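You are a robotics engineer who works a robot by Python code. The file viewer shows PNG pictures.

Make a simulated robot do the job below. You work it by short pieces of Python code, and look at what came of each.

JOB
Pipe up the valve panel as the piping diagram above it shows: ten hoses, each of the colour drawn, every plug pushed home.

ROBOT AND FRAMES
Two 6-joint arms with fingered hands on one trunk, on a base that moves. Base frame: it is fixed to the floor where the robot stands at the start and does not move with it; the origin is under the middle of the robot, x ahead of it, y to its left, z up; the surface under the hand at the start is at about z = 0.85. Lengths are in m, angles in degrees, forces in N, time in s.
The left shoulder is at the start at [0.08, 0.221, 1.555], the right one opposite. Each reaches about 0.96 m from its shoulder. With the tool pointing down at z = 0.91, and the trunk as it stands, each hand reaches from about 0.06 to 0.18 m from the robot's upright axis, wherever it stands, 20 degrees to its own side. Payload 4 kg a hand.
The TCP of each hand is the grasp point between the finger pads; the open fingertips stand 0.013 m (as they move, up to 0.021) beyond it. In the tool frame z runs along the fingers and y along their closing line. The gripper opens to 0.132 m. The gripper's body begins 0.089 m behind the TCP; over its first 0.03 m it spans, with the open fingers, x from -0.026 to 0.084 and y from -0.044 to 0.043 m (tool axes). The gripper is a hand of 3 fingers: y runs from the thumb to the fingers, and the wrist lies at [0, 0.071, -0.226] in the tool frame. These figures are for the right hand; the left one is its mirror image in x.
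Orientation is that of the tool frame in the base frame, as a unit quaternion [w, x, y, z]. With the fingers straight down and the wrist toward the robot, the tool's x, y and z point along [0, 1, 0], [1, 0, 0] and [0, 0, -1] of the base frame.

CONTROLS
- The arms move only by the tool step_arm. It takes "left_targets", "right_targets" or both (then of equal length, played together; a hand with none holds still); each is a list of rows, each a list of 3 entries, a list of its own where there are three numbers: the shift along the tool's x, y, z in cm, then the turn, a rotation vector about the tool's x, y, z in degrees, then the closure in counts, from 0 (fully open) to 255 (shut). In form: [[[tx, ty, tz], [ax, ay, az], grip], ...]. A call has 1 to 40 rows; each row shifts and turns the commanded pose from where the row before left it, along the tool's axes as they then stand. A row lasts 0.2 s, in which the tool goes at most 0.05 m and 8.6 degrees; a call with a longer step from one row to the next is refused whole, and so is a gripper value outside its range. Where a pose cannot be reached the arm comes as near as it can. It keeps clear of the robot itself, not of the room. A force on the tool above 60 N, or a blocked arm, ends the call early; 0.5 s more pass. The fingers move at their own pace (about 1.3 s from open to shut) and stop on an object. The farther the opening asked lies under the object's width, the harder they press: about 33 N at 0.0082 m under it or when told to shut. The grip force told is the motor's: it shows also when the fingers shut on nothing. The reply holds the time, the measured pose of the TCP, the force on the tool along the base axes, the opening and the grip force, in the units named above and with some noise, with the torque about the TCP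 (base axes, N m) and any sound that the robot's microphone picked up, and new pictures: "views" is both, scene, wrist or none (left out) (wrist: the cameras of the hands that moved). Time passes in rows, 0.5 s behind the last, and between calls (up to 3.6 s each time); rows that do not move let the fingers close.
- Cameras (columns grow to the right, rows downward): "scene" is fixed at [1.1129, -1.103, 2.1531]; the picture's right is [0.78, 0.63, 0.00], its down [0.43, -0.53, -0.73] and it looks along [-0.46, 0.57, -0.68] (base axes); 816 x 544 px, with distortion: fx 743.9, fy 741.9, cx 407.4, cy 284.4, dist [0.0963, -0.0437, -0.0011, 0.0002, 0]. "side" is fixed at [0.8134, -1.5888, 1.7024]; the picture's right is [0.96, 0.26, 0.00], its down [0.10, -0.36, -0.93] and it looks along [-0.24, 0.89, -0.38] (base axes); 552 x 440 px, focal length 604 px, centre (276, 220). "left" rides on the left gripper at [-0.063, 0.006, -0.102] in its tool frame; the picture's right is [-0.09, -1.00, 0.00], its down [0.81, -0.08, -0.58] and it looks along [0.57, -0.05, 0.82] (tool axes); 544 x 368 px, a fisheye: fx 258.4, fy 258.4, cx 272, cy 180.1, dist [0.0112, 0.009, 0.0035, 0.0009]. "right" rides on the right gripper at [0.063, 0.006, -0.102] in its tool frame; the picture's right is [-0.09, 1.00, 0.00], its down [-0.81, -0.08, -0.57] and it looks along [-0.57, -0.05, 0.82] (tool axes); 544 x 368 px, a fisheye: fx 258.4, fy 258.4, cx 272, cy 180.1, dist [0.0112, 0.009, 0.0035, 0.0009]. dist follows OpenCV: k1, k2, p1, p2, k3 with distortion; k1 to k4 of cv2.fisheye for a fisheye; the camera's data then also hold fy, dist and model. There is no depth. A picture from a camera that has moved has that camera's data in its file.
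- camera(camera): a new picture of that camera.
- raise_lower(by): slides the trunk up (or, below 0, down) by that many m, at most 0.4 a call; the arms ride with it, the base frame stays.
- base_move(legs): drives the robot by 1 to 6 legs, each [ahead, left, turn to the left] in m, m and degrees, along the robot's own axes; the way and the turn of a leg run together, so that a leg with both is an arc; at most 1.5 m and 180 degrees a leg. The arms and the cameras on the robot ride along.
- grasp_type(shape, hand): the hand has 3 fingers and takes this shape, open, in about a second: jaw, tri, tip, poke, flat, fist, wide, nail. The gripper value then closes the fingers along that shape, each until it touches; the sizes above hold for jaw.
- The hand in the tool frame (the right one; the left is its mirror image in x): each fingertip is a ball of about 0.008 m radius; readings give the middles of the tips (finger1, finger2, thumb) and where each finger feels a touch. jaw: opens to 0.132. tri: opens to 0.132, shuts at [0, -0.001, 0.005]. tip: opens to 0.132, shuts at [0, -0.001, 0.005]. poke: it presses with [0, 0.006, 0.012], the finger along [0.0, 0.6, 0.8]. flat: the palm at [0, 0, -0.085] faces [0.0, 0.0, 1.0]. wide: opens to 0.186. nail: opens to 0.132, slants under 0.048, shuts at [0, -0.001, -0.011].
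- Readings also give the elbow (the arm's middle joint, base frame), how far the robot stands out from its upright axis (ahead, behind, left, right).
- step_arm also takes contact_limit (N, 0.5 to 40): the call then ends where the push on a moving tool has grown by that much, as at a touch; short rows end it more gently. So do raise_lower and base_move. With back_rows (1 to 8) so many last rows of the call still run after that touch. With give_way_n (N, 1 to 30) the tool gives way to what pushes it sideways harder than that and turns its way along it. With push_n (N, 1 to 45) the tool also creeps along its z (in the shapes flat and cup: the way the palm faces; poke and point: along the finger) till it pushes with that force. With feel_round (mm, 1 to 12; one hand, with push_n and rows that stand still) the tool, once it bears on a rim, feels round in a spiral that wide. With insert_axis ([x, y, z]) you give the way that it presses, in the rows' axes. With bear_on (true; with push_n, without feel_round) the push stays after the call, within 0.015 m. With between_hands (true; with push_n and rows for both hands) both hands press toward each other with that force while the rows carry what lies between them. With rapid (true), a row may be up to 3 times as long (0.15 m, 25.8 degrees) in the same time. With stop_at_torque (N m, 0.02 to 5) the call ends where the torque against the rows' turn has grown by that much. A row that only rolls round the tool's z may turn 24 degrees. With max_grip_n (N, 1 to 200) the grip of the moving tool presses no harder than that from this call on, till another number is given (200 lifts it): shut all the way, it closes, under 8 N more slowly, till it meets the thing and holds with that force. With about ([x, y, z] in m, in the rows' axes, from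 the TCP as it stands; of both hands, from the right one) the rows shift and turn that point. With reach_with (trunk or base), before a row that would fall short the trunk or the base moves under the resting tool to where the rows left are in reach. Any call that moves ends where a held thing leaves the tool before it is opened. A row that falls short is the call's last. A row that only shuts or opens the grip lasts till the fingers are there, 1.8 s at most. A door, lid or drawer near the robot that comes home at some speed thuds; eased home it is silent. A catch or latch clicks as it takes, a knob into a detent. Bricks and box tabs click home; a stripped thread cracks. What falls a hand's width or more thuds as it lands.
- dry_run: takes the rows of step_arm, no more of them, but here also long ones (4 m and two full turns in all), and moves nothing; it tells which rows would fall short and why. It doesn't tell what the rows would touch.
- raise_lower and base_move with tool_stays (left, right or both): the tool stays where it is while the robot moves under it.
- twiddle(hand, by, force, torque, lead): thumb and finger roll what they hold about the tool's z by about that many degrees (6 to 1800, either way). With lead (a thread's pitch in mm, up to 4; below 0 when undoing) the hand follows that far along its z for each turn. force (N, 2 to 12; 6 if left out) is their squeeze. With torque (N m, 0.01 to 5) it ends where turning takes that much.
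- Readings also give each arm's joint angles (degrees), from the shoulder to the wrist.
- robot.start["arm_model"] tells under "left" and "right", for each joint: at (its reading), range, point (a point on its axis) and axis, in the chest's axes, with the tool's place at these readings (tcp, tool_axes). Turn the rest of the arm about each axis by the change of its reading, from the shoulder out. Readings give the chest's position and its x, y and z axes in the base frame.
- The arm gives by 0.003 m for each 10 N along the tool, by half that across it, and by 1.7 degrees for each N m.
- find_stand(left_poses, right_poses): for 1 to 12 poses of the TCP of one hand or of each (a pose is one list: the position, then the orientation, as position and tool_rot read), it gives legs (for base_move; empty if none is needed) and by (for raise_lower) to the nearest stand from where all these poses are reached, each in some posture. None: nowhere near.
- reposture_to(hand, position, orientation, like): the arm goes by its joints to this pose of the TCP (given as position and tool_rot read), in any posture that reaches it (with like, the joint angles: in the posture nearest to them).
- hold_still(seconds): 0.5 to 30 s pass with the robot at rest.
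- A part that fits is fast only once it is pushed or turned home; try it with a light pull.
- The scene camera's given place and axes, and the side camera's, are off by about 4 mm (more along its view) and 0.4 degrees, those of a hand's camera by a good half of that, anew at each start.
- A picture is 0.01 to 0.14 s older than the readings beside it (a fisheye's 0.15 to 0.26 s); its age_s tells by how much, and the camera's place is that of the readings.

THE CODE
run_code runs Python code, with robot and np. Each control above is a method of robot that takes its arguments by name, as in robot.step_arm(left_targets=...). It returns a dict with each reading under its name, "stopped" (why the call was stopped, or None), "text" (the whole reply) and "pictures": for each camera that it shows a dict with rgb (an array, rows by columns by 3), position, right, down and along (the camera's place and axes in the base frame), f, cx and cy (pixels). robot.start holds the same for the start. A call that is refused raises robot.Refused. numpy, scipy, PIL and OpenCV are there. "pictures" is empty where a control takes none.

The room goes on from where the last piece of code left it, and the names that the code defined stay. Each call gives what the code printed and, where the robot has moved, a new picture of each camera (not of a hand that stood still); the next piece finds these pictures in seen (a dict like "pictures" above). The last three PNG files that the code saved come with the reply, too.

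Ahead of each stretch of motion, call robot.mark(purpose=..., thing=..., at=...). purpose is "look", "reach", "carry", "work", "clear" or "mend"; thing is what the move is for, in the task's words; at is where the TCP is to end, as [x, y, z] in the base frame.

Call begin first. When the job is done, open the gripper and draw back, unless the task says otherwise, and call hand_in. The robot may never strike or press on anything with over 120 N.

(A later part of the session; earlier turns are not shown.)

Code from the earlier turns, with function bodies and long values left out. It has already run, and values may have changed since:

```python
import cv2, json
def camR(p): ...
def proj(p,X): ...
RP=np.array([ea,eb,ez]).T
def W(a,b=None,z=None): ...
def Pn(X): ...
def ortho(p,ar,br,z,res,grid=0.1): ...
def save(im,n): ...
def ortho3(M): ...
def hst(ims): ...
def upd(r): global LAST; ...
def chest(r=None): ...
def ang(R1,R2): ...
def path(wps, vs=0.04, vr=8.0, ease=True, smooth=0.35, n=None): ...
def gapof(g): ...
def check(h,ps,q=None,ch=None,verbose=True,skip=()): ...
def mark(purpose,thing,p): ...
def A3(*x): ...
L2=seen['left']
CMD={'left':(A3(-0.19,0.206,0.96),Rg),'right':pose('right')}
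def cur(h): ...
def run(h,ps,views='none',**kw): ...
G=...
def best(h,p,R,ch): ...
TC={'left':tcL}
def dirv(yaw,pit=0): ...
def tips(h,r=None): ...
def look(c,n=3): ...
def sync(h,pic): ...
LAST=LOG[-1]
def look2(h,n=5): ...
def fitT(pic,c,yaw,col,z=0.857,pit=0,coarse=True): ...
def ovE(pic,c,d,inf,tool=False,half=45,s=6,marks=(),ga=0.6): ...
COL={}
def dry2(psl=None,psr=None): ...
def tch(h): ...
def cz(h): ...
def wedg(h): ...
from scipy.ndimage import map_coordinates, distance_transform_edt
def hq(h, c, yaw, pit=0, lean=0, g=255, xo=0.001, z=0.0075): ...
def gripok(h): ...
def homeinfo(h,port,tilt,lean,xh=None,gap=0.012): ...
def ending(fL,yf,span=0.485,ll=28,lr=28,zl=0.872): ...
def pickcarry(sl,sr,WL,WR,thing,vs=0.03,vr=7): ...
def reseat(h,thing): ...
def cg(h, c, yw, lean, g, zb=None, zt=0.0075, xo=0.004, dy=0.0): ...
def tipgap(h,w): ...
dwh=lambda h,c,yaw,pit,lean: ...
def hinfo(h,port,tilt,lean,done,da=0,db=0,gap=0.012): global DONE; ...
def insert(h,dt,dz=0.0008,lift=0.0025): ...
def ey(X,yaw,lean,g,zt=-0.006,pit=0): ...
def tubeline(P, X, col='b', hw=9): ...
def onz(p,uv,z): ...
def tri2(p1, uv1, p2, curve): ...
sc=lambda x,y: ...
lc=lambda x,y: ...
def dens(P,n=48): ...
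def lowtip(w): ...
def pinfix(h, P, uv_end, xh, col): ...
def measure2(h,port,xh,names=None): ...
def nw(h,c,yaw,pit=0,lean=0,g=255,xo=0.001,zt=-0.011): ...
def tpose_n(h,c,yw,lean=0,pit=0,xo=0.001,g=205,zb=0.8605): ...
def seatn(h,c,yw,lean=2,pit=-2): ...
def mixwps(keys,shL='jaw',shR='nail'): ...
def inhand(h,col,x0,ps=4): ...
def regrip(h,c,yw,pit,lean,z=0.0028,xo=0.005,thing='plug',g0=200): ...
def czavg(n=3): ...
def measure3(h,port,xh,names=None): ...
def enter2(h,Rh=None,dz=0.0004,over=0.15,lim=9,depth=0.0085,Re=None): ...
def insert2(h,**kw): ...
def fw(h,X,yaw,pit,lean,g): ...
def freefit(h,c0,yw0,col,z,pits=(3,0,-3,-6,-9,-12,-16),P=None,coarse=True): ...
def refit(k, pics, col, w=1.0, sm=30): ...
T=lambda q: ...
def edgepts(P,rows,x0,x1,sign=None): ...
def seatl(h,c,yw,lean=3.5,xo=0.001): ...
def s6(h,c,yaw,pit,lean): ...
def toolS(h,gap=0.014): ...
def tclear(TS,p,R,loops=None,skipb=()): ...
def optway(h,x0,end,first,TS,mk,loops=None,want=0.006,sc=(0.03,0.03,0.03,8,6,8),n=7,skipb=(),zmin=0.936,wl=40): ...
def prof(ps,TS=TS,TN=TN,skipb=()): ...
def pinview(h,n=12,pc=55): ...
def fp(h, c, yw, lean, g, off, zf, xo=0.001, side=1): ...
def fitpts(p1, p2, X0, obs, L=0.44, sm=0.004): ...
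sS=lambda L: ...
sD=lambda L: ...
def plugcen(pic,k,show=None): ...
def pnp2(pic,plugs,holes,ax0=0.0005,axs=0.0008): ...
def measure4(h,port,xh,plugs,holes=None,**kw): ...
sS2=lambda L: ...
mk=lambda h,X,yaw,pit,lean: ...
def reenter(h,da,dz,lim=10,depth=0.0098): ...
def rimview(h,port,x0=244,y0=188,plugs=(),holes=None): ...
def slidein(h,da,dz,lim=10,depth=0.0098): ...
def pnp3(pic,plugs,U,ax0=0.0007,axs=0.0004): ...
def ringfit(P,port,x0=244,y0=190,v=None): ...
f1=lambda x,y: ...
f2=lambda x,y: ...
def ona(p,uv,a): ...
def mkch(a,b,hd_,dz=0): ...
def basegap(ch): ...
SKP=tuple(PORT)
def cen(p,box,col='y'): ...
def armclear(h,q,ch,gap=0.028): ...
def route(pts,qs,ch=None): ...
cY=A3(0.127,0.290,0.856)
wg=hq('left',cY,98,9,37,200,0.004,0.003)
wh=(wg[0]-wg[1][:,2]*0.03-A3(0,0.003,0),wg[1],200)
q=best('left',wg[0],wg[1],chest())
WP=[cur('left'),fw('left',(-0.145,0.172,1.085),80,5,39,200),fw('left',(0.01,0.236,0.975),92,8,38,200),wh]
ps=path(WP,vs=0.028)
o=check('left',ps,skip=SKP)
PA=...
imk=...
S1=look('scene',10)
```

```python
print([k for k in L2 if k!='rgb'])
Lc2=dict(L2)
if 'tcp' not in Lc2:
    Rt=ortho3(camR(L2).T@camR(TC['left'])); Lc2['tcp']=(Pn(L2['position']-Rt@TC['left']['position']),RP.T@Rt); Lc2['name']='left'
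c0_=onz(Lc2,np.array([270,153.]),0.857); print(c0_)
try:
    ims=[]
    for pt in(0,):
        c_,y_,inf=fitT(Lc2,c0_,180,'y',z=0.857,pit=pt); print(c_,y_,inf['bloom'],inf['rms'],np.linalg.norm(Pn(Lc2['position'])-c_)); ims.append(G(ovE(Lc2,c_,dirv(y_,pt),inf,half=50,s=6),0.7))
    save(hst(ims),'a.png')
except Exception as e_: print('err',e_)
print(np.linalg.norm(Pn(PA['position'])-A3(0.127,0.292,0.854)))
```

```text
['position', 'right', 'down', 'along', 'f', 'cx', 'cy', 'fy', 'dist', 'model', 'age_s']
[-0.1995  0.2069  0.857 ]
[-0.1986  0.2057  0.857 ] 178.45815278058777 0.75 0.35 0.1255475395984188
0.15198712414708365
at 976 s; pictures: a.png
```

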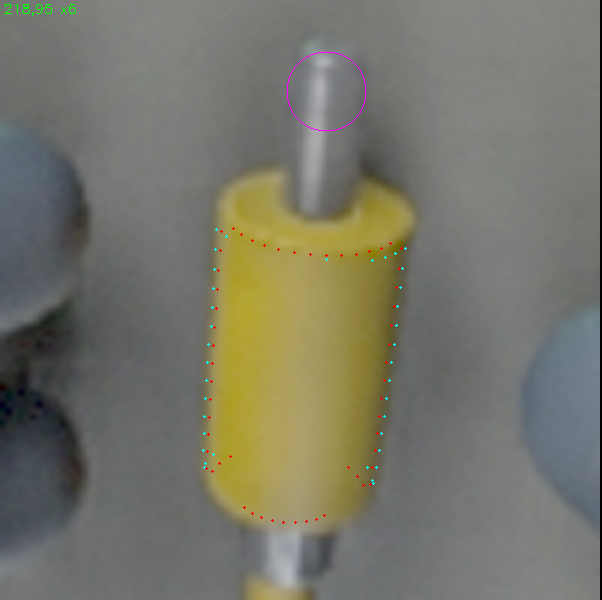

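```python
cY,yY,pY,im=freefit('left',A3(0.127,0.292,0.8538),98,'y',0.8538,pits=(3,1.5,0),P=PA)
EBK=0.2777; TSa,TNa=toolS('left',gapof(210)); TSb,_=toolS('left',0.0135); kf=np.isin(TNa,('tip','finger'))
def tabgap(TS,w):
    C=w[0]+TS[kf,:3]@w[1].T; d=np.hypot(np.maximum(0,C[:,1]-EBK),np.maximum(0,C[:,2]-0.85))-TS[kf,3]; return round(float(d.min())*1000,1),int(d.argmin())
res=[]
for yaw in(87,90,93,96,99):
  for pit in(6,8,10,12,14):
    for lean in(28,32,36,40):
      for xo in(0.003,0.0045):
        w=hq('left',cY,yaw,pit,lean,210,xo,0.003); q=best('left',w[0],w[1],chest())
        if q is None: continue
        ta,tb=tabgap(TSa,w),tabgap(TSb,w); c=armclear('left',q,chest(),0.024); res.append((min(ta[0],tb[0]),yaw,pit,lean,xo,ta,tb,c,int(q[2])))
for xo in(0.003,0.0045):
    for x in sorted([x for x in res if x[7][0]>=0.004 and x[4]==xo],key=lambda x:-x[0])[:8]: print(x)
```

```text
[(3, 0.25, np.float64(0.19)), (1.5, 0.2, np.float64(0.31)), (0, 0.26, np.float64(0.43))]
left plug [0.1274 0.2923 0.8538] yaw 98.0 pit 1 bloom 0.31 tool [ 8.4 -1.  31.7]
(1.0, 90, 10, 40, 0.003, (2.6, 5), (1.0, 10), (0.006, 'wrist', 'wall'), 43)
(0.5, 87, 12, 40, 0.003, (3.5, 10), (0.5, 10), (0.009, 'wrist', 'wall'), 44)
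(0.5, 90, 12, 40, 0.003, (2.6, 5), (0.5, 10), (0.014, 'wrist', 'wall'), 43)
(0.2, 93, 8, 36, 0.003, (0.2, 4), (0.5, 4), (0.004, 'wrist', 'wall'), 39)
(0.1, 90, 10, 36, 0.003, (2.6, 4), (0.1, 10), (0.007, 'wrist', 'wall'), 39)
(0.1, 93, 10, 36, 0.003, (0.3, 4), (0.1, 10), (0.011, 'wrist', 'wall'), 39)
(-0.1, 87, 14, 40, 0.003, (2.9, 10), (-0.1, 10), (0.017, 'wrist', 'wall'), 44)
(-0.1, 90, 14, 40, 0.003, (2.7, 5), (-0.1, 10), (0.021, 'tip', 'wall'), 43)
(0.8, 90, 10, 40, 0.0045, (1.1, 5), (0.8, 10), (0.008, 'wrist', 'wall'), 43)
(0.1, 87, 12, 40, 0.0045, (3.2, 10), (0.1, 10), (0.011, 'wrist', 'wall'), 44)
(0.1, 90, 12, 40, 0.0045, (1.1, 5), (0.1, 10), (0.016, 'wrist', 'wall'), 43)
(-0.1, 87, 10, 36, 0.0045, (2.7, 10), (-0.1, 10), (0.005, 'wrist', 'wall'), 40)
(-0.1, 90, 10, 36, 0.0045, (1.1, 4), (-0.1, 10), (0.009, 'wrist', 'wall'), 39)
(-0.5, 87, 14, 40, 0.0045, (2.6, 10), (-0.5, 10), (0.018, 'wrist', 'wall'), 44)
(-0.5, 90, 14, 40, 0.0045, (1.2, 5), (-0.5, 10), (0.022, 'tip', 'wall'), 43)
(-0.7, 87, 12, 36, 0.0045, (2.1, 10), (-0.7, 10), (0.013, 'wrist', 'wall'), 40)
at 976 s; pictures: none, as the robot has not moved
```

```python
wg=hq('left',cY,91.5,10,40,208,0.0042,0.003)
ps=path([cur('left'),(wg[0]-wg[1][:,2]*0.012,wg[1],204),wg],vs=0.007,vr=4); o=check('left',ps,skip=SKP); print([tabgap(TSa,w)[0] for w in ps])
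if dry2(ps,None):
    mark('reach','yellow hose, far plug',wg[0]); r=run('left',ps,contact_limit=4); print(r['stopped'],np.round(np.array(r['left_contact_force'])@RP,1)); tch('left')
    PB=look2('left',16)
    for z in (0.852,0.8538,0.8556): c_,y_,p_,im=freefit('left',cY,98,'y',z,pits=(4,1.5,-1),P=PB); 
    save(G(im,0.7),'a.png')
```

```text
left n 7 ikerr 0.0000 margin 40.3@0 [ 20.  18.  54.  -9. -75.   1.] maxstep 3 clear 0.010 wrist-wall@6 end [ 21.  22.  43. -11. -64.  -4.]
[4.0, 1.4, -0.4, 0.4, 0.1, -0.0, -0.0]
dry: every row is in reach
stopped in row 4 (left hand): the force on the tool changed by as much as was asked; the commanded pose now lies on the row's line, as far along as the tool got [ 0.2  3.1 -0.4]
left gap 25.7 gf 0.0 tips [[20.9, 4.9], [21.6, 5.7], [-22.6, 3.5]] d [None, None, [-5.3, -6.2, 4.9]]  stopped in row 4 (left hand): the force on the tool changed by as much as was asked; the commanded pose now lies on the row's line, as far along as the tool got
[(4, 0.25, np.float64(0.82)), (1.5, 0.37, np.float64(1.01)), (-1, 0.57, np.float64(1.21))]
left plug [0.1296 0.2962 0.852 ] yaw 100.2 pit 4 bloom 0.82 tool [ 8.2 -1.  31.2]
[(4, 0.23, np.float64(0.53)), (1.5, 0.3, np.float64(0.72)), (-1, 0.52, np.float64(0.93))]
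left plug [0.1283 0.2944 0.8538] yaw 100.0 pit 4 bloom 0.53 tool [ 6.9 -0.9 28.7]
[(4, 0.24, np.float64(0.23)), (1.5, 0.25, np.float64(0.43)), (-1, 0.46, np.float64(0.64))]
left plug [0.127  0.2926 0.8556] yaw 99.8 pit 4 bloom 0.23 tool [ 5.5 -0.8 26.2]
at 977 s; pictures: scene, left, side, a.png
```

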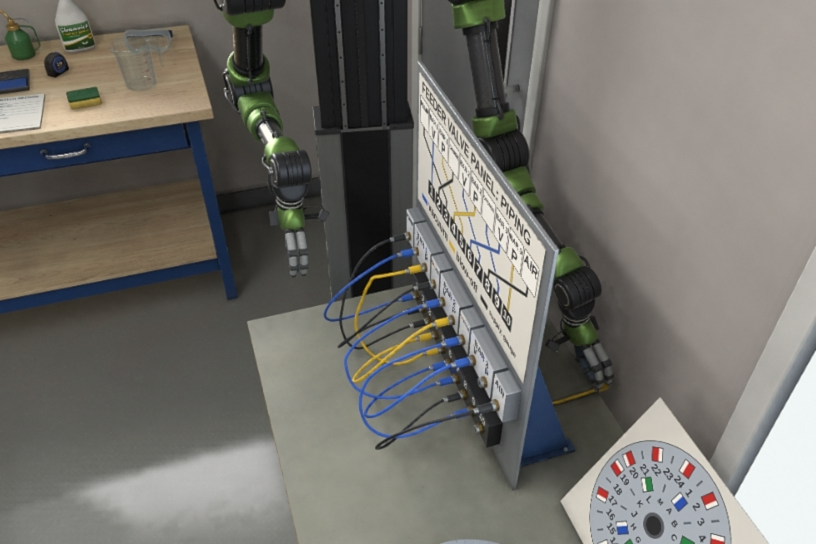

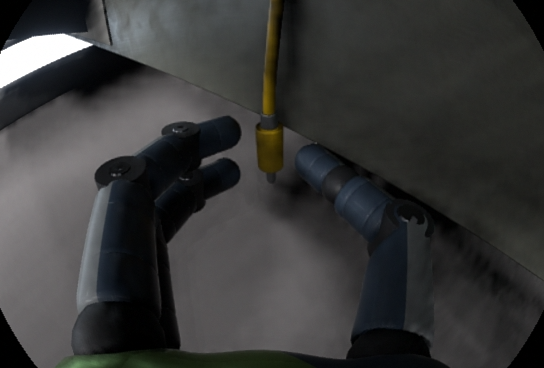

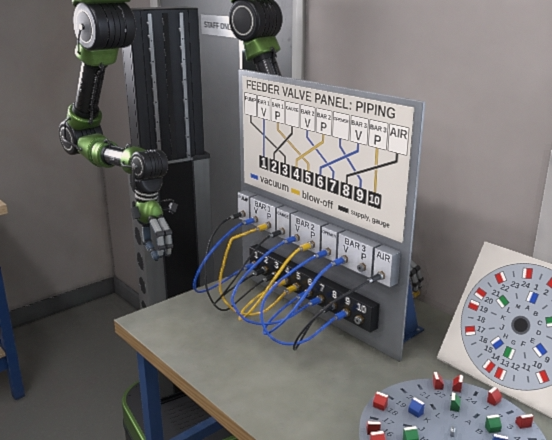

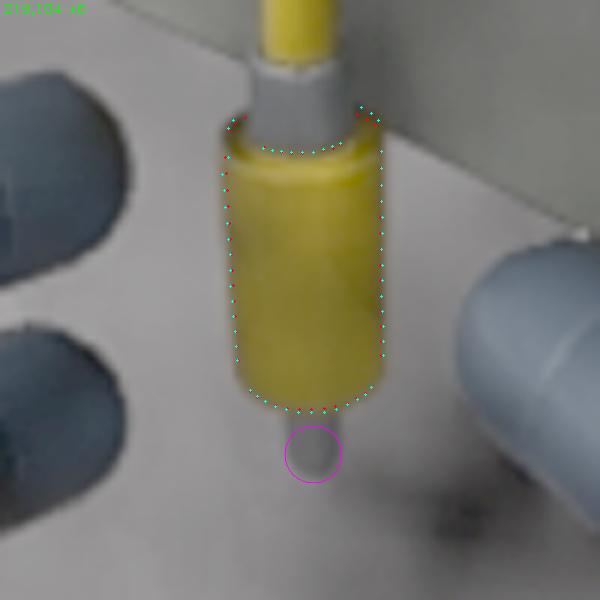

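```python
p,R=PB['tcp']; tt=np.array(LAST['left_touch'][2]); print('tcp',p,'touch',p+R@tt,'thumb',p+R@np.array(LAST['left_fingertips'][2]))
print('yaw',np.degrees(np.arctan2(R[1,0],R[0,0])),'pit',np.degrees(np.arcsin(R[2,0])),ang(R,wg[1]),np.round((wg[0]-p)*1000,1))
g_=cv2.GaussianBlur(PB['rgb'].astype(np.float32).mean(2),(0,0),0.8); E=[]
for x in (150,170,190,210,230,245,292,300):
    uv=proj(PB,W(np.c_[np.linspace(-0.05,0.3,200),np.full(200,0.2777),np.full(200,0.85)])); y0=np.interp(x,uv[::-1,0],uv[::-1,1]); ys=np.arange(y0-6,y0+6,0.25); v=map_coordinates(g_,[ys,np.full(len(ys),x)],order=1); k=np.gradient(v).argmax(); E.append(onz(PB,np.array([x,ys[k]]),0.85))
print(np.round(E,4))
save(cv2.resize(G(PB['rgb'],0.55)[90:260,200:460],None,fx=6,fy=6,interpolation=cv2.INTER_CUBIC),'a.png')
S1=look('scene',10); save(cv2.resize(G(S1['rgb'],0.7)[320:420,540:640],None,fx=9,fy=9,interpolation=cv2.INTER_CUBIC),'b.png')
```

```text
tcp [0.1124 0.2822 0.8756] touch [0.0951 0.2793 0.8507] thumb [0.0966 0.2834 0.8591]
yaw 95.3904011550634 pit 9.537630778067061 4.721851688461537 [ 13.9   5.4 -19.6]
[[0.2662 0.2818 0.85  ]
 [0.2324 0.2807 0.85  ]
 [0.2054 0.2802 0.85  ]
 [0.1829 0.2796 0.85  ]
 [0.1638 0.2797 0.85  ]
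 [0.1511 0.2798 0.85  ]
 [0.1172 0.2795 0.85  ]
 [0.1121 0.2795 0.85  ]]
at 977 s; pictures: a.png, b.png
```

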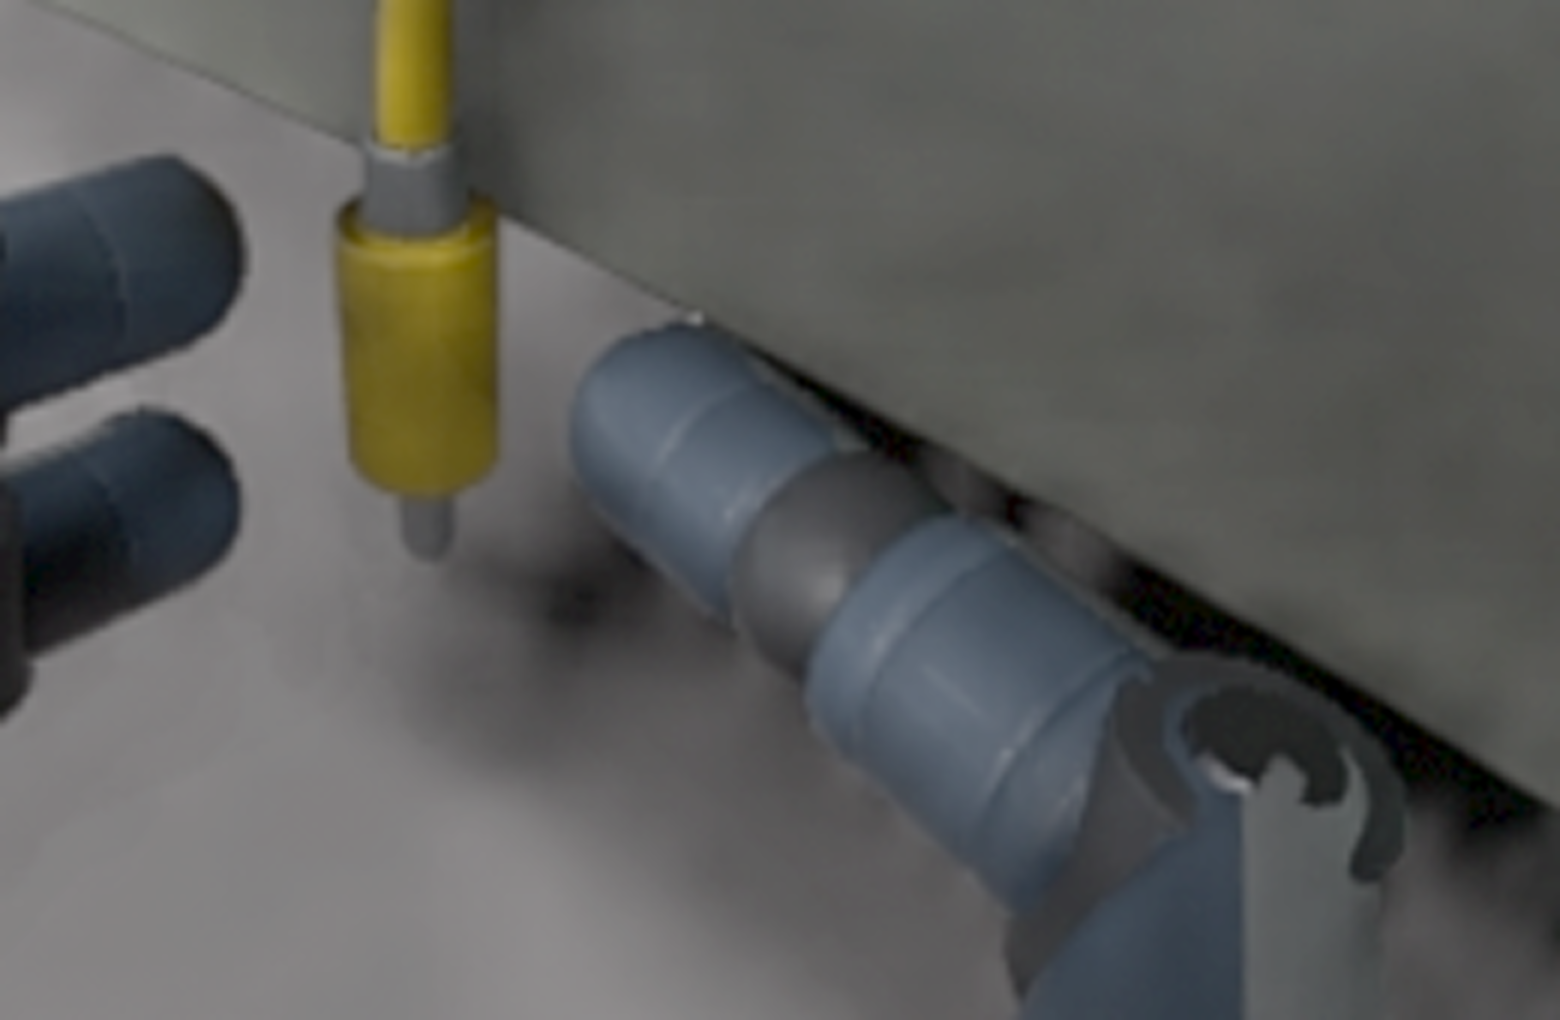

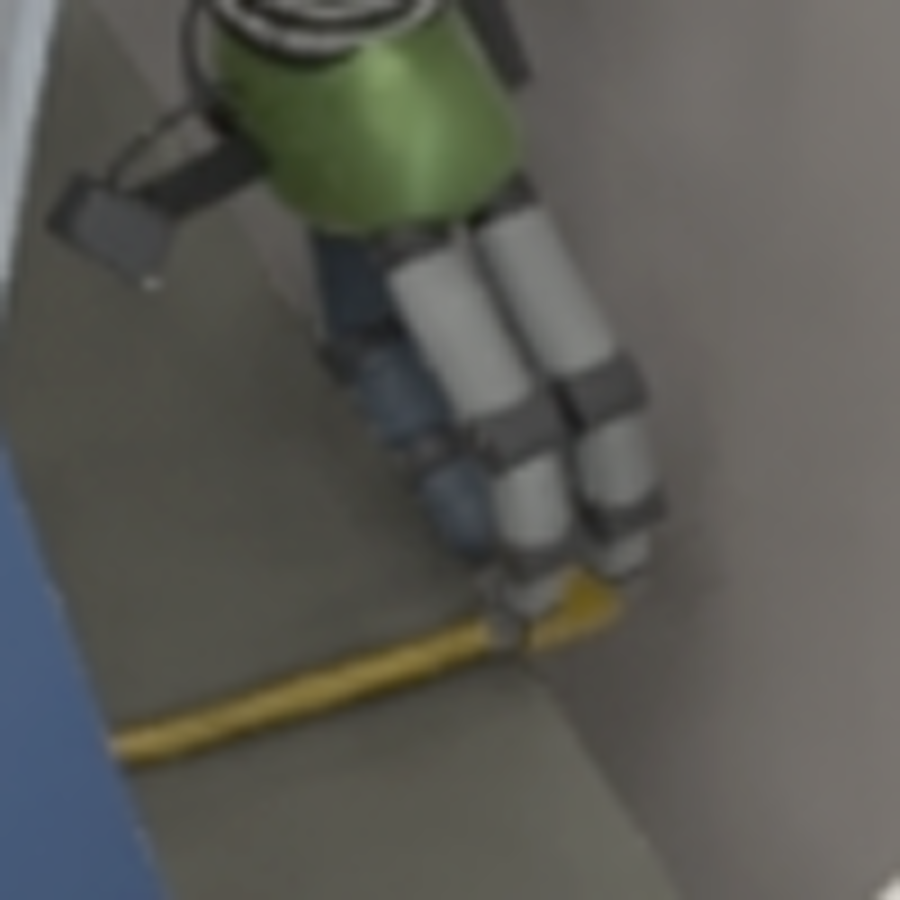

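```python
EBK=0.2805; sync('left',PB); F=np.array(LAST['left_contact_force'])@RP; CMD['left']=(CMD['left'][0]-F*0.0003,CMD['left'][1]); cY=A3(0.1281,0.2942,0.854)
wg=hq('left',cY,91,10.5,40,208,0.002,0.003); dv=wg[1][:,2].copy(); dv[1]=0
ps=path([cur('left'),(wg[0]-dv*0.023,wg[1],206),(wg[0]-dv*0.011,wg[1],207),wg],vs=0.006,vr=4,smooth=0); o=check('left',ps,skip=SKP); print([tabgap(TSa,w)[0] for w in ps],tabgap(TSb,wg))
if dry2(ps,None):
    mark('reach','yellow hose, far plug',wg[0]); r=run('left',ps,contact_limit=4); print(r['stopped'],np.round(np.array(r['left_contact_force'])@RP,1)); tch('left')
    PB=look2('left',16)
    for z in (0.852,0.8556,0.854): c_,y_,p_,im=freefit('left',cY,98,'y',z,pits=(6,4,1.5,-1),P=PB); 
    save(G(im,0.7),'a.png')
```

```text
left n 8 ikerr 0.0000 margin 42.2@7 [ 21.  21.  44. -12. -64.  -5.] maxstep 3 clear 0.007 wrist-wall@3 end [ 21.  21.  44. -12. -64.  -5.]
[3.1, 4.6, 7.2, 5.3, 4.2, 2.7, 2.0, 1.8] (1.3, 10)
dry: every row is in reach
None [-0.5 -0.8  0.2]
left gap 23.8 gf 0.0 tips [[19.5, 5.7], [20.4, 5.1], [-21.7, 5.7]] d [None, None, None]  
[(6, 0.6, np.float64(0.81)), (4, 0.45, np.float64(0.94)), (1.5, 0.3, np.float64(1.12)), (-1, 0.41, np.float64(1.36))]
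left plug [0.13  0.294 0.852] yaw 99.6 pit 1 bloom 1.12 tool [ 3.2 -0.3  5.2]
[(6, 0.72, np.float64(-0.06)), (4, 0.55, np.float64(0.08)), (1.5, 0.32, np.float64(0.25)), (-1, 0.29, np.float64(0.45))]
left plug [0.1268 0.2896 0.8556] yaw 97.6 pit -1 bloom 0.45 tool [-0.4 -0.  -0.2]
[(6, 0.67, np.float64(0.33)), (4, 0.5, np.float64(0.47)), (1.5, 0.29, np.float64(0.65)), (-1, 0.33, np.float64(0.87))]
left plug [0.1282 0.2917 0.854 ] yaw 99.3 pit 1 bloom 0.65 tool [ 1.3 -0.2  2.2]
at 979 s; pictures: scene, left, side, a.png
```

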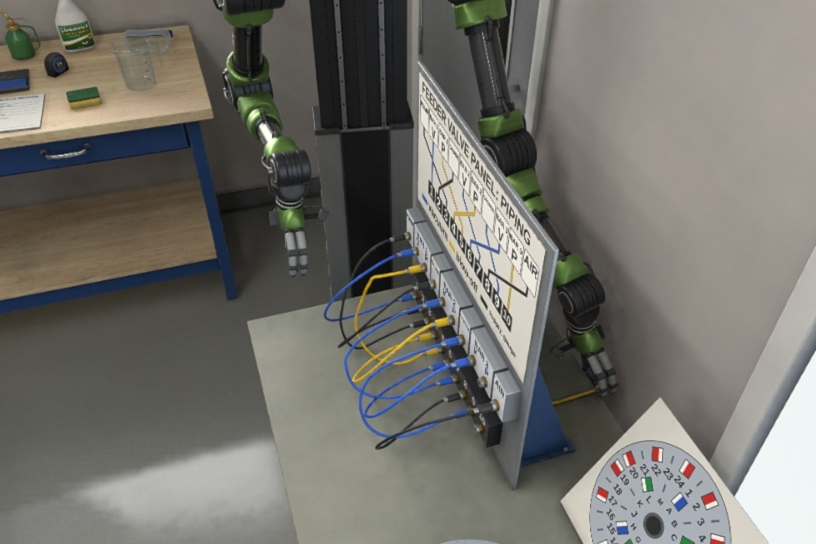

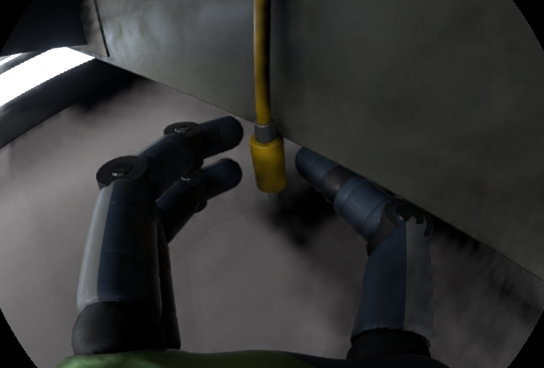

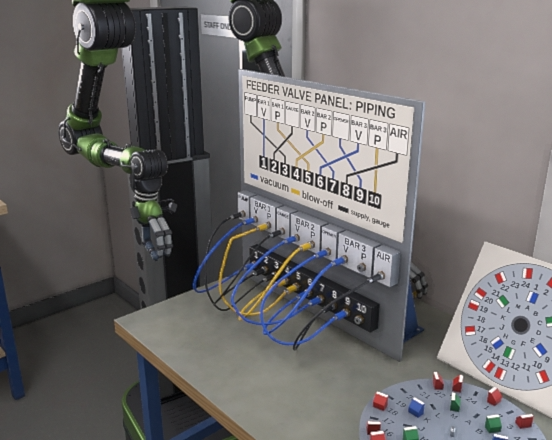

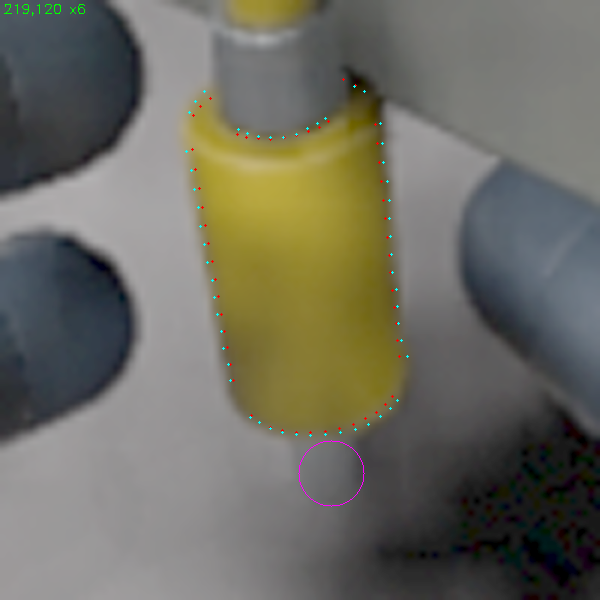

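```python
p,R=CMD['left']; p1=p-R[:,2]*0.0007
mark('reach','yellow hose, far plug: grip',p1); r=run('left',[(p1,R,216),(p1,R,228),(p1,R,255),(p1,R,255),(p1,R,255)],max_grip_n=13); tch('left'); print(cz('left'),wedg('left'),np.round(np.array(r['left_contact_force'])@RP,1))
xl,cl_,inf,imL,PL=inhand('left','y',[2,0,min(cz('left'),6),0,6]); save(G(imL,0.7),'a.png')
```

```text
left gap 5.8 gf 5.1 tips [[8.9, 3.8], [4.5, 1.6], [-3.9, -0.2]] d [[-3.5, -2.3, 8.4], None, None]  
99 99 [ 1.5 -0.2  4.3]
left tool [ 9.1  1.3  6.  -7.5  0.6] bloom 1.57 rms 0.3 plug [0.1326 0.3014 0.8563] yaw 96.6 pitch 5.0
at 981 s; pictures: scene, left, side, a.png
```

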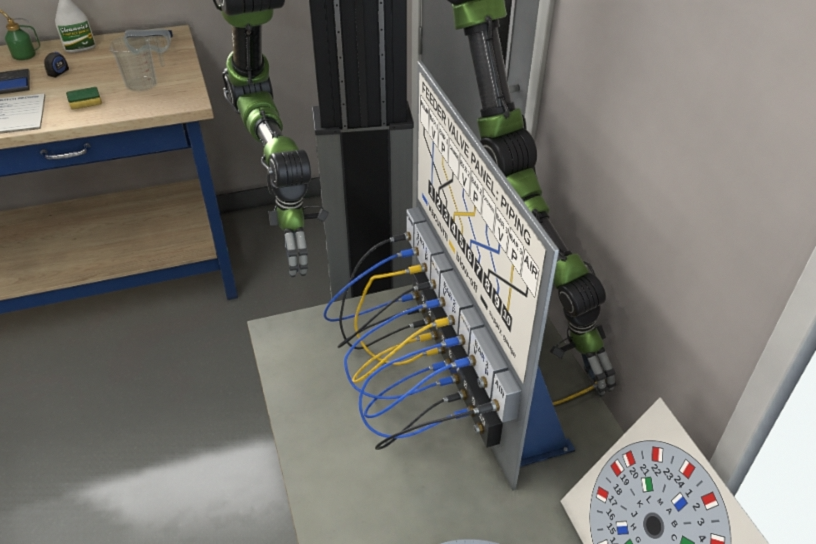

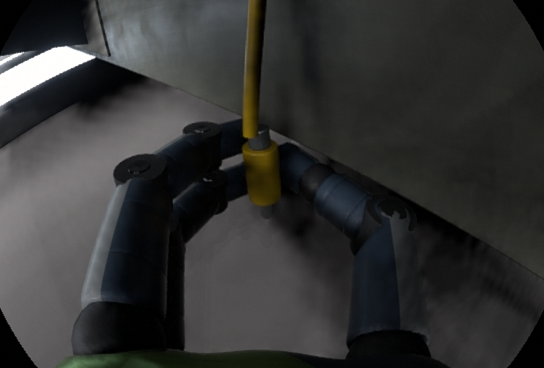

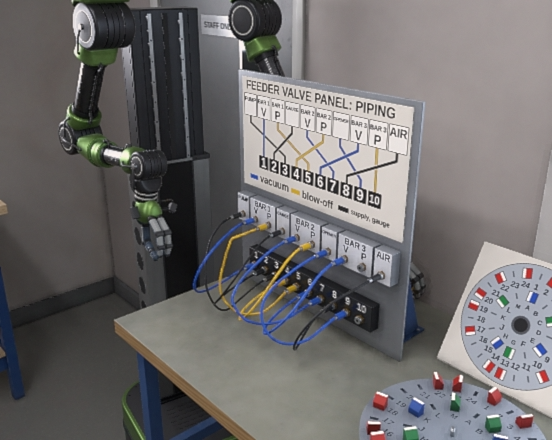

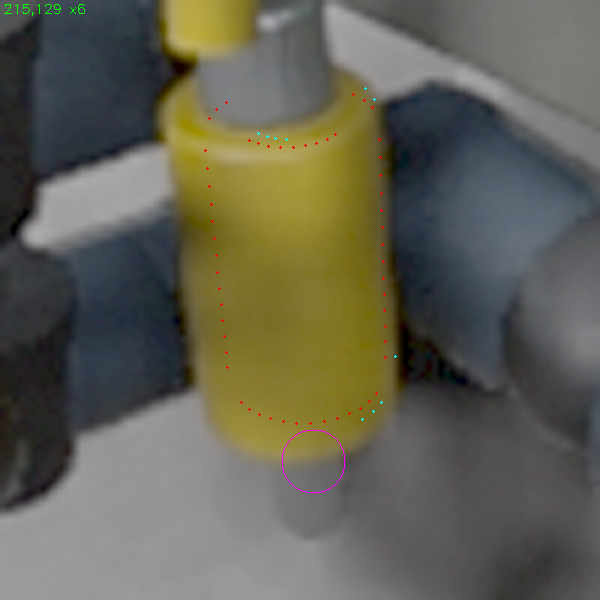

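```python
PB=look2('left',16); save(cv2.resize(G(PB['rgb'],0.55)[60:260,180:360],None,fx=6,fy=6,interpolation=cv2.INTER_CUBIC),'a.png')
r=upd(robot.hold_still(seconds=0.5)); tch('left'); print(np.round(np.array(r['left_contact_force'])@RP,1),r['left_touch'],r.get('heard'))
PC=look2('left',16); save(cv2.resize(G(PC['rgb'],0.55)[60:260,180:360],None,fx=6,fy=6,interpolation=cv2.INTER_CUBIC),'b.png'); print(np.round(tips('left'),4))
```

```text
left gap 5.3 gf 5.2 tips [[10.0, 4.5], [7.3, 2.8], [-6.5, 1.6]] d [[-4.6, -1.4, 8.5], None, None]  
[-0.1  0.7  4.6] [[-0.0158, 0.0086, 0.013], None, None] None
[[0.1379 0.2807 0.8592]
 [0.1342 0.303  0.8628]
 [0.1232 0.292  0.8527]]
at 982 s; pictures: scene, side, a.png, b.png
```

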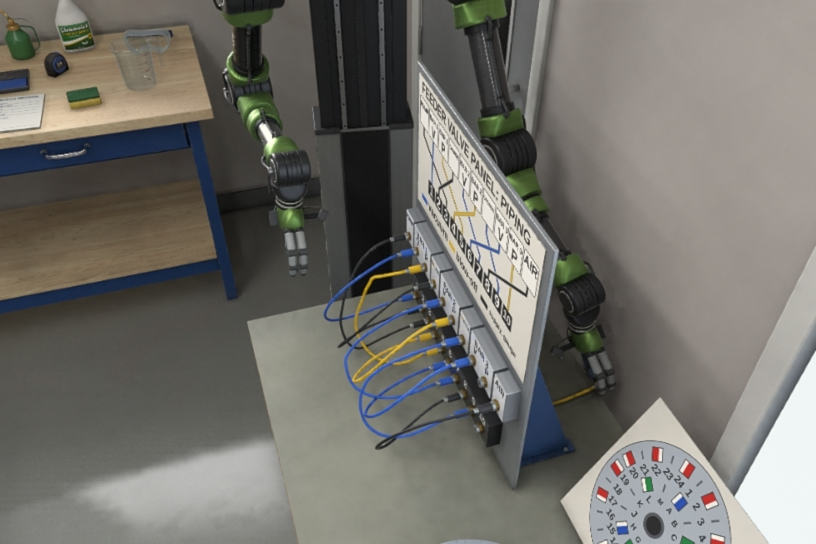

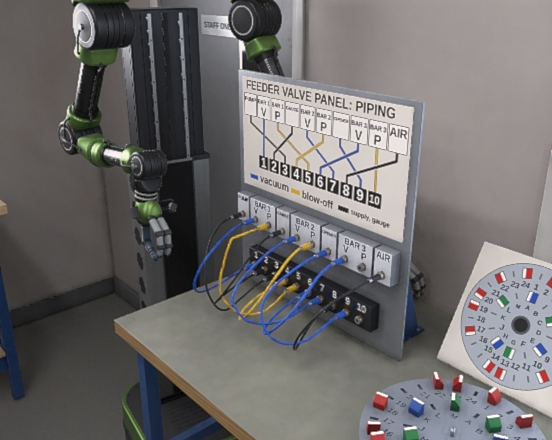

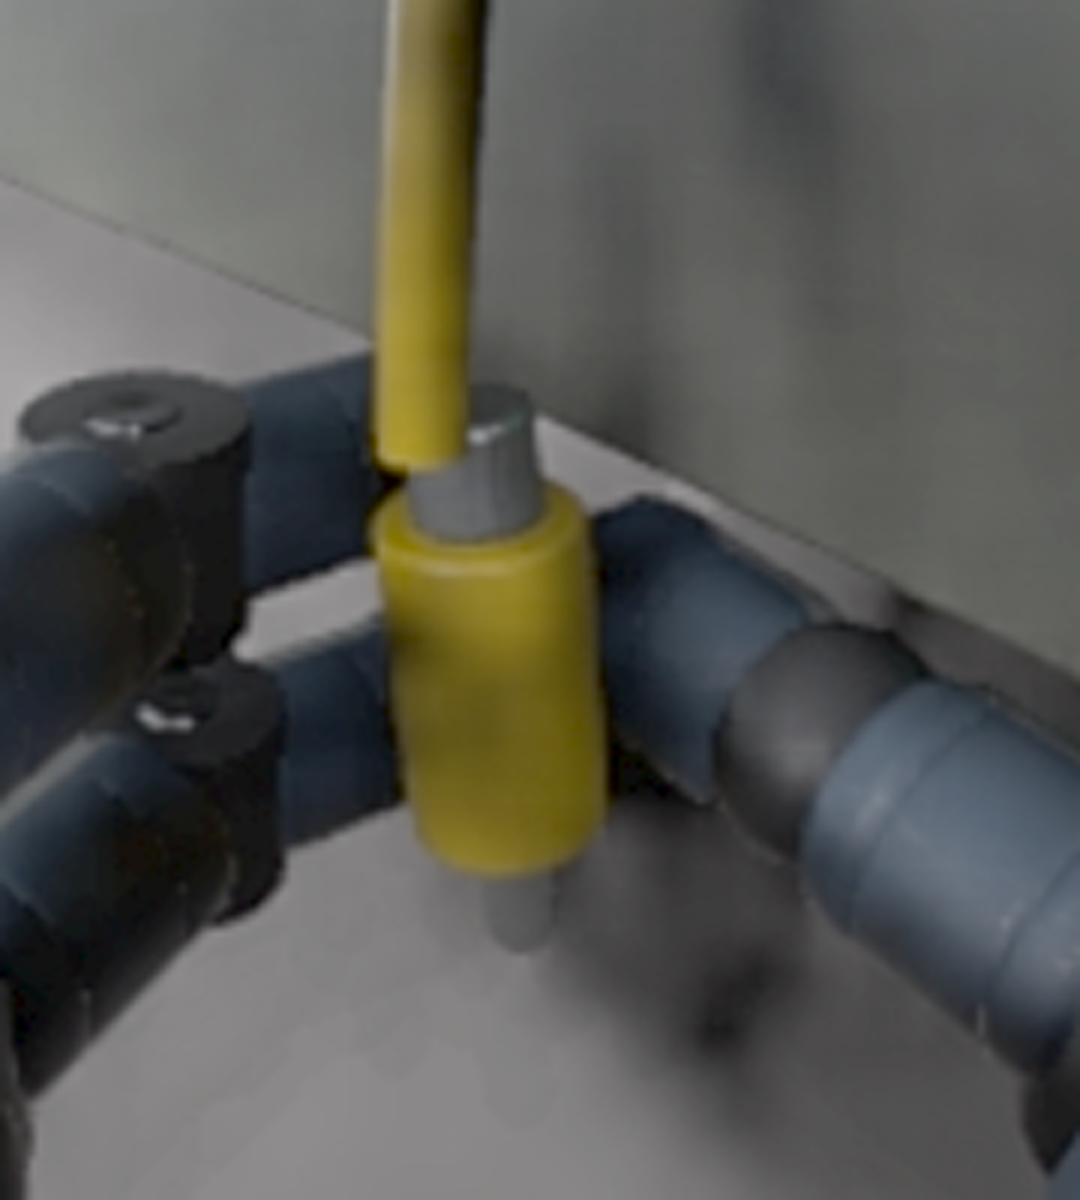

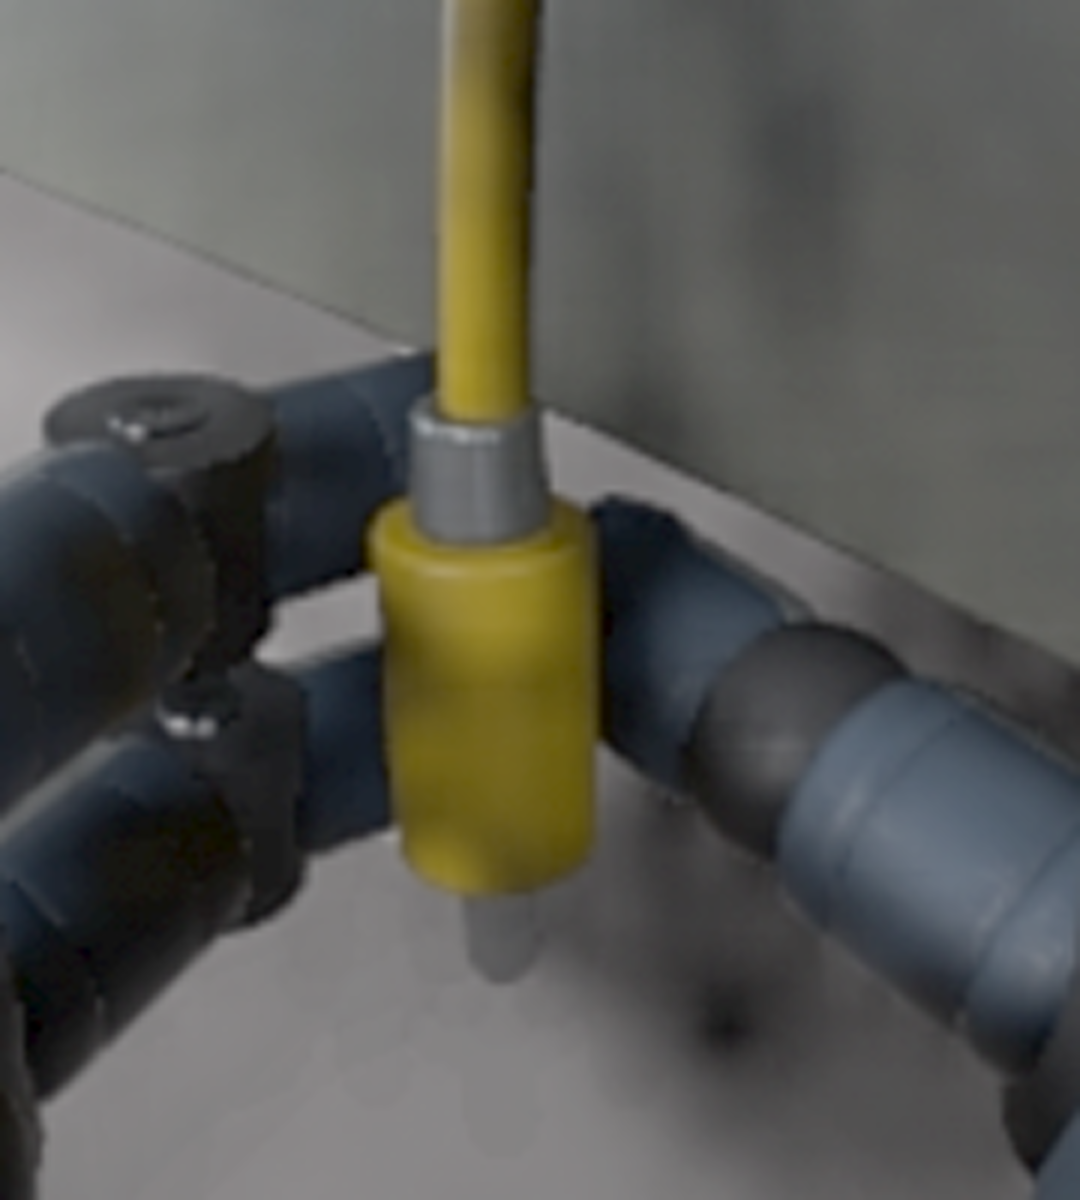

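```python
sync('left',PC); F=np.array(LAST['left_contact_force'])@RP; p,R=CMD['left']; CMD['left']=(p-F*0.0003,R)
p1=p+A3(0.004,0.001,0.003); p2=p+A3(0.024,0.0015,0.003); p3=p+A3(0.022,0.0015,0.0)
ps=path([(*CMD['left'],255),(p1,R,255),(p2,R,255)],vs=0.006)+[(p2,R,236),(p3,R,222),(p3,R,210),(p3,R,202),(p3,R,202)]
o=check('left',ps,skip=SKP)
if dry2(ps,None):
    mark('mend','yellow hose, far plug: square it on the edge and let it down',p3); r=run('left',ps,max_grip_n=13); print(r['stopped'],np.round(np.array(r['left_contact_force'])@RP,1)); tch('left')
    PB=look2('left',16); save(cv2.resize(G(PB['rgb'],0.55)[40:260,170:390],None,fx=5,fy=5,interpolation=cv2.INTER_CUBIC),'b.png')
```

```text
left n 12 ikerr 0.0000 margin 30.4@8 [ 21.  28.  32. -12. -59.  -3.] maxstep 3 clear 0.006 wrist-wall@5 end [ 21.  28.  32. -12. -59.  -3.]
dry: every row is in reach
None [ 1.  -0.3  0.2]
left gap 26.3 gf 0.0 tips [[20.2, 5.6], [22.2, 5.3], [-23.2, 4.4]] d [None, None, None]
at 985 s; pictures: scene, left, side, b.png
```

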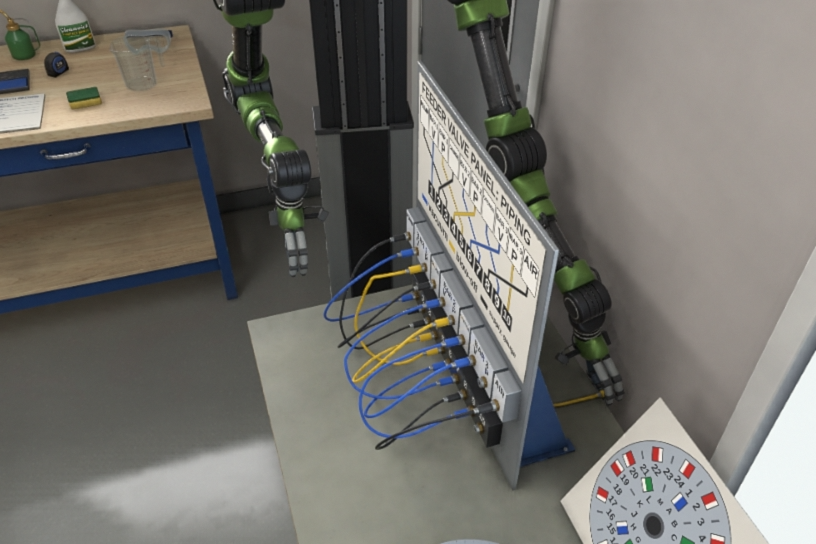

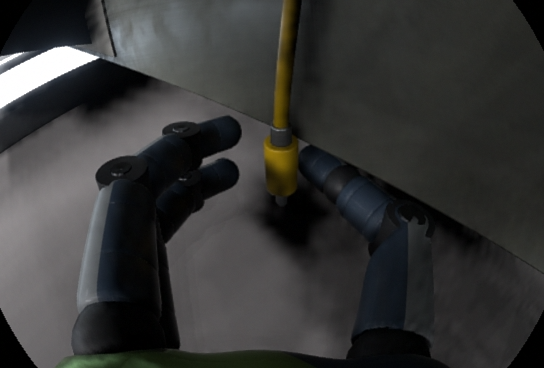

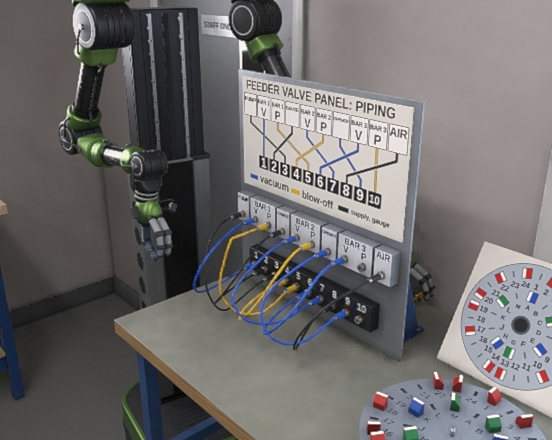

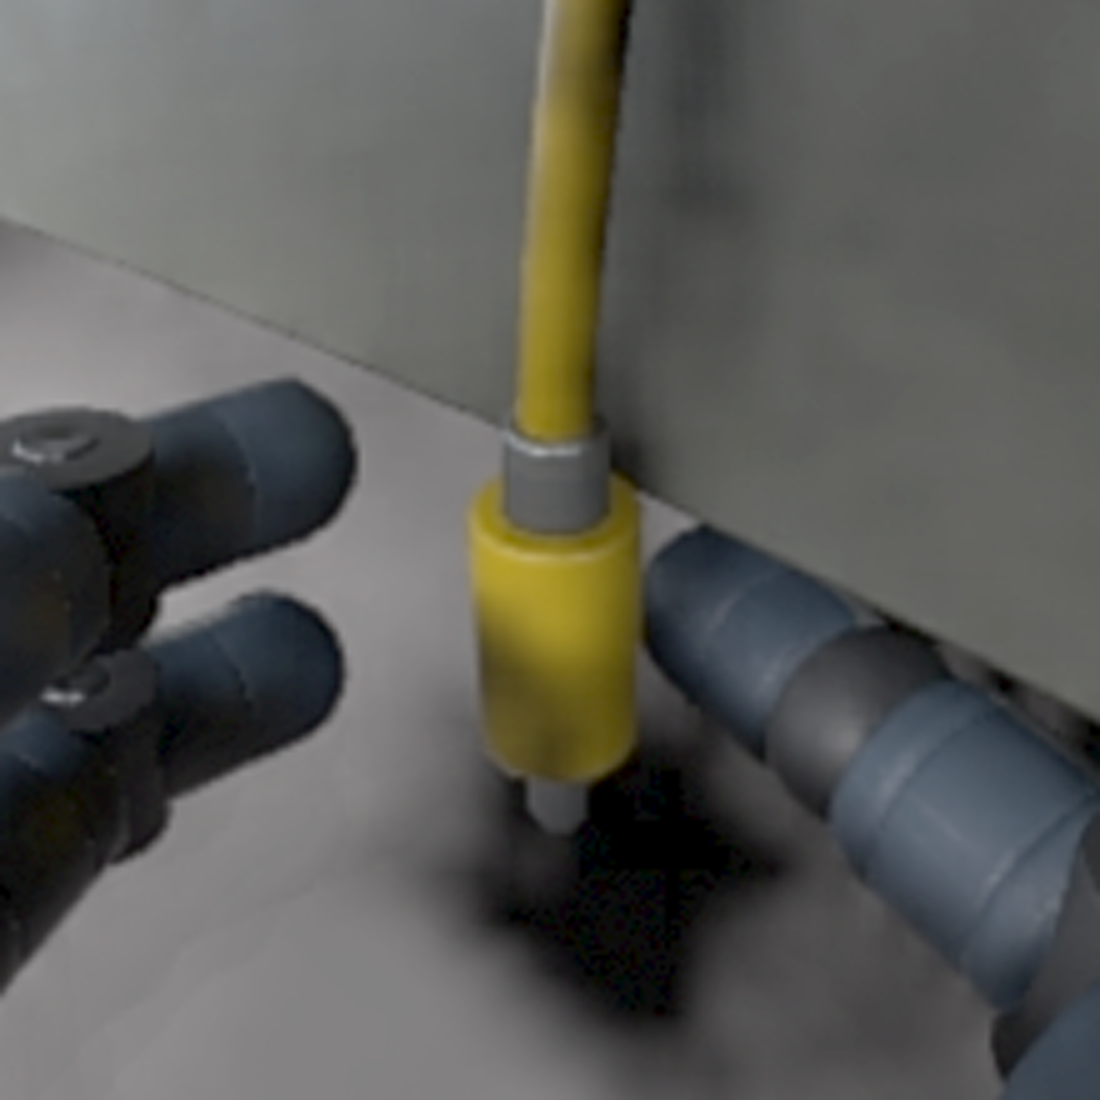

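```python
def edgeb(P,xs):
    g_=cv2.GaussianBlur(P['rgb'].astype(np.float32).mean(2),(0,0),0.8); E=[]
    uv=proj(P,W(np.c_[np.linspace(-0.05,0.33,200),np.full(200,0.2785),np.full(200,0.85)]))
    for x in xs:
        y0=np.interp(x,uv[::-1,0],uv[::-1,1]); ys=np.arange(y0-7,y0+7,0.25); v=map_coordinates(g_,[ys,np.full(len(ys),x)],order=1); k=np.gradient(v).argmax(); E.append(onz(P,np.array([x,ys[k]]),0.85))
    return np.array(E)
print(np.round(edgeb(PB,(170,190,210,230,250,262,302,306))[:,:2],4).tolist())
ims=[]
for z in (0.8525,0.854,0.8555,0.857):
    c_,y_,p_,im=freefit('left',A3(0.142,0.294,z),93,'y',z,pits=(4,2,0,-2,-4,-6),P=PB); ims.append(G(im,0.7))
save(hst(ims[1:3]),'a.png'); print(PB['tcp'][0],np.round(tips('left'),4))
S1=look('scene',10); save(cv2.resize(G(S1['rgb'],0.7)[330:430,545:645],None,fx=9,fy=9,interpolation=cv2.INTER_CUBIC),'b.png')
```

```text
[[0.2475, 0.2843], [0.2193, 0.2774], [0.1988, 0.2773], [0.1816, 0.2772], [0.1668, 0.2775], [0.1589, 0.2775], [0.1357, 0.2774], [0.1336, 0.2775]]
[(4, 0.6, np.float64(1.36)), (2, 0.56, np.float64(1.53)), (0, 0.56, np.float64(1.76)), (-2, 0.63, np.float64(2.02)), (-4, 0.7, np.float64(2.22)), (-6, 0.77, np.float64(2.41))]
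left plug [0.1447 0.2952 0.8525] yaw 94.6 pit 2 bloom 1.53 tool [ 3.3 -6.5  3. ]
[(4, 0.61, np.float64(1.03)), (2, 0.55, np.float64(1.19)), (0, 0.53, np.float64(1.4)), (-2, 0.6, np.float64(1.65)), (-4, 0.69, np.float64(1.87)), (-6, 0.76, np.float64(2.07))]
left plug [0.1435 0.2933 0.854 ] yaw 93.6 pit 0 bloom 1.4 tool [ 1.7 -6.3  0.8]
[(4, 0.62, np.float64(0.69)), (2, 0.54, np.float64(0.84)), (0, 0.52, np.float64(1.02)), (-2, 0.57, np.float64(1.27)), (-4, 0.68, np.float64(1.49)), (-6, 0.76, np.float64(1.69))]
left plug [0.1424 0.2916 0.8555] yaw 93.3 pit 0 bloom 1.02 tool [ 0.4 -6.  -1.3]
[(4, 0.63, np.float64(0.33)), (2, 0.54, np.float64(0.48)), (0, 0.5, np.float64(0.63)), (-2, 0.54, np.float64(0.87)), (-4, 0.66, np.float64(1.09)), (-6, 0.76, np.float64(1.32))]
left plug [0.1413 0.29   0.857 ] yaw 93.1 pit 0 bloom 0.63 tool [-1.  -5.8 -3.4]
[0.1479 0.2909 0.8583] [[0.1666 0.2789 0.8638]
 [0.1674 0.3026 0.8696]
 [0.1323 0.2948 0.8393]]
at 985 s; pictures: a.png, b.png
```

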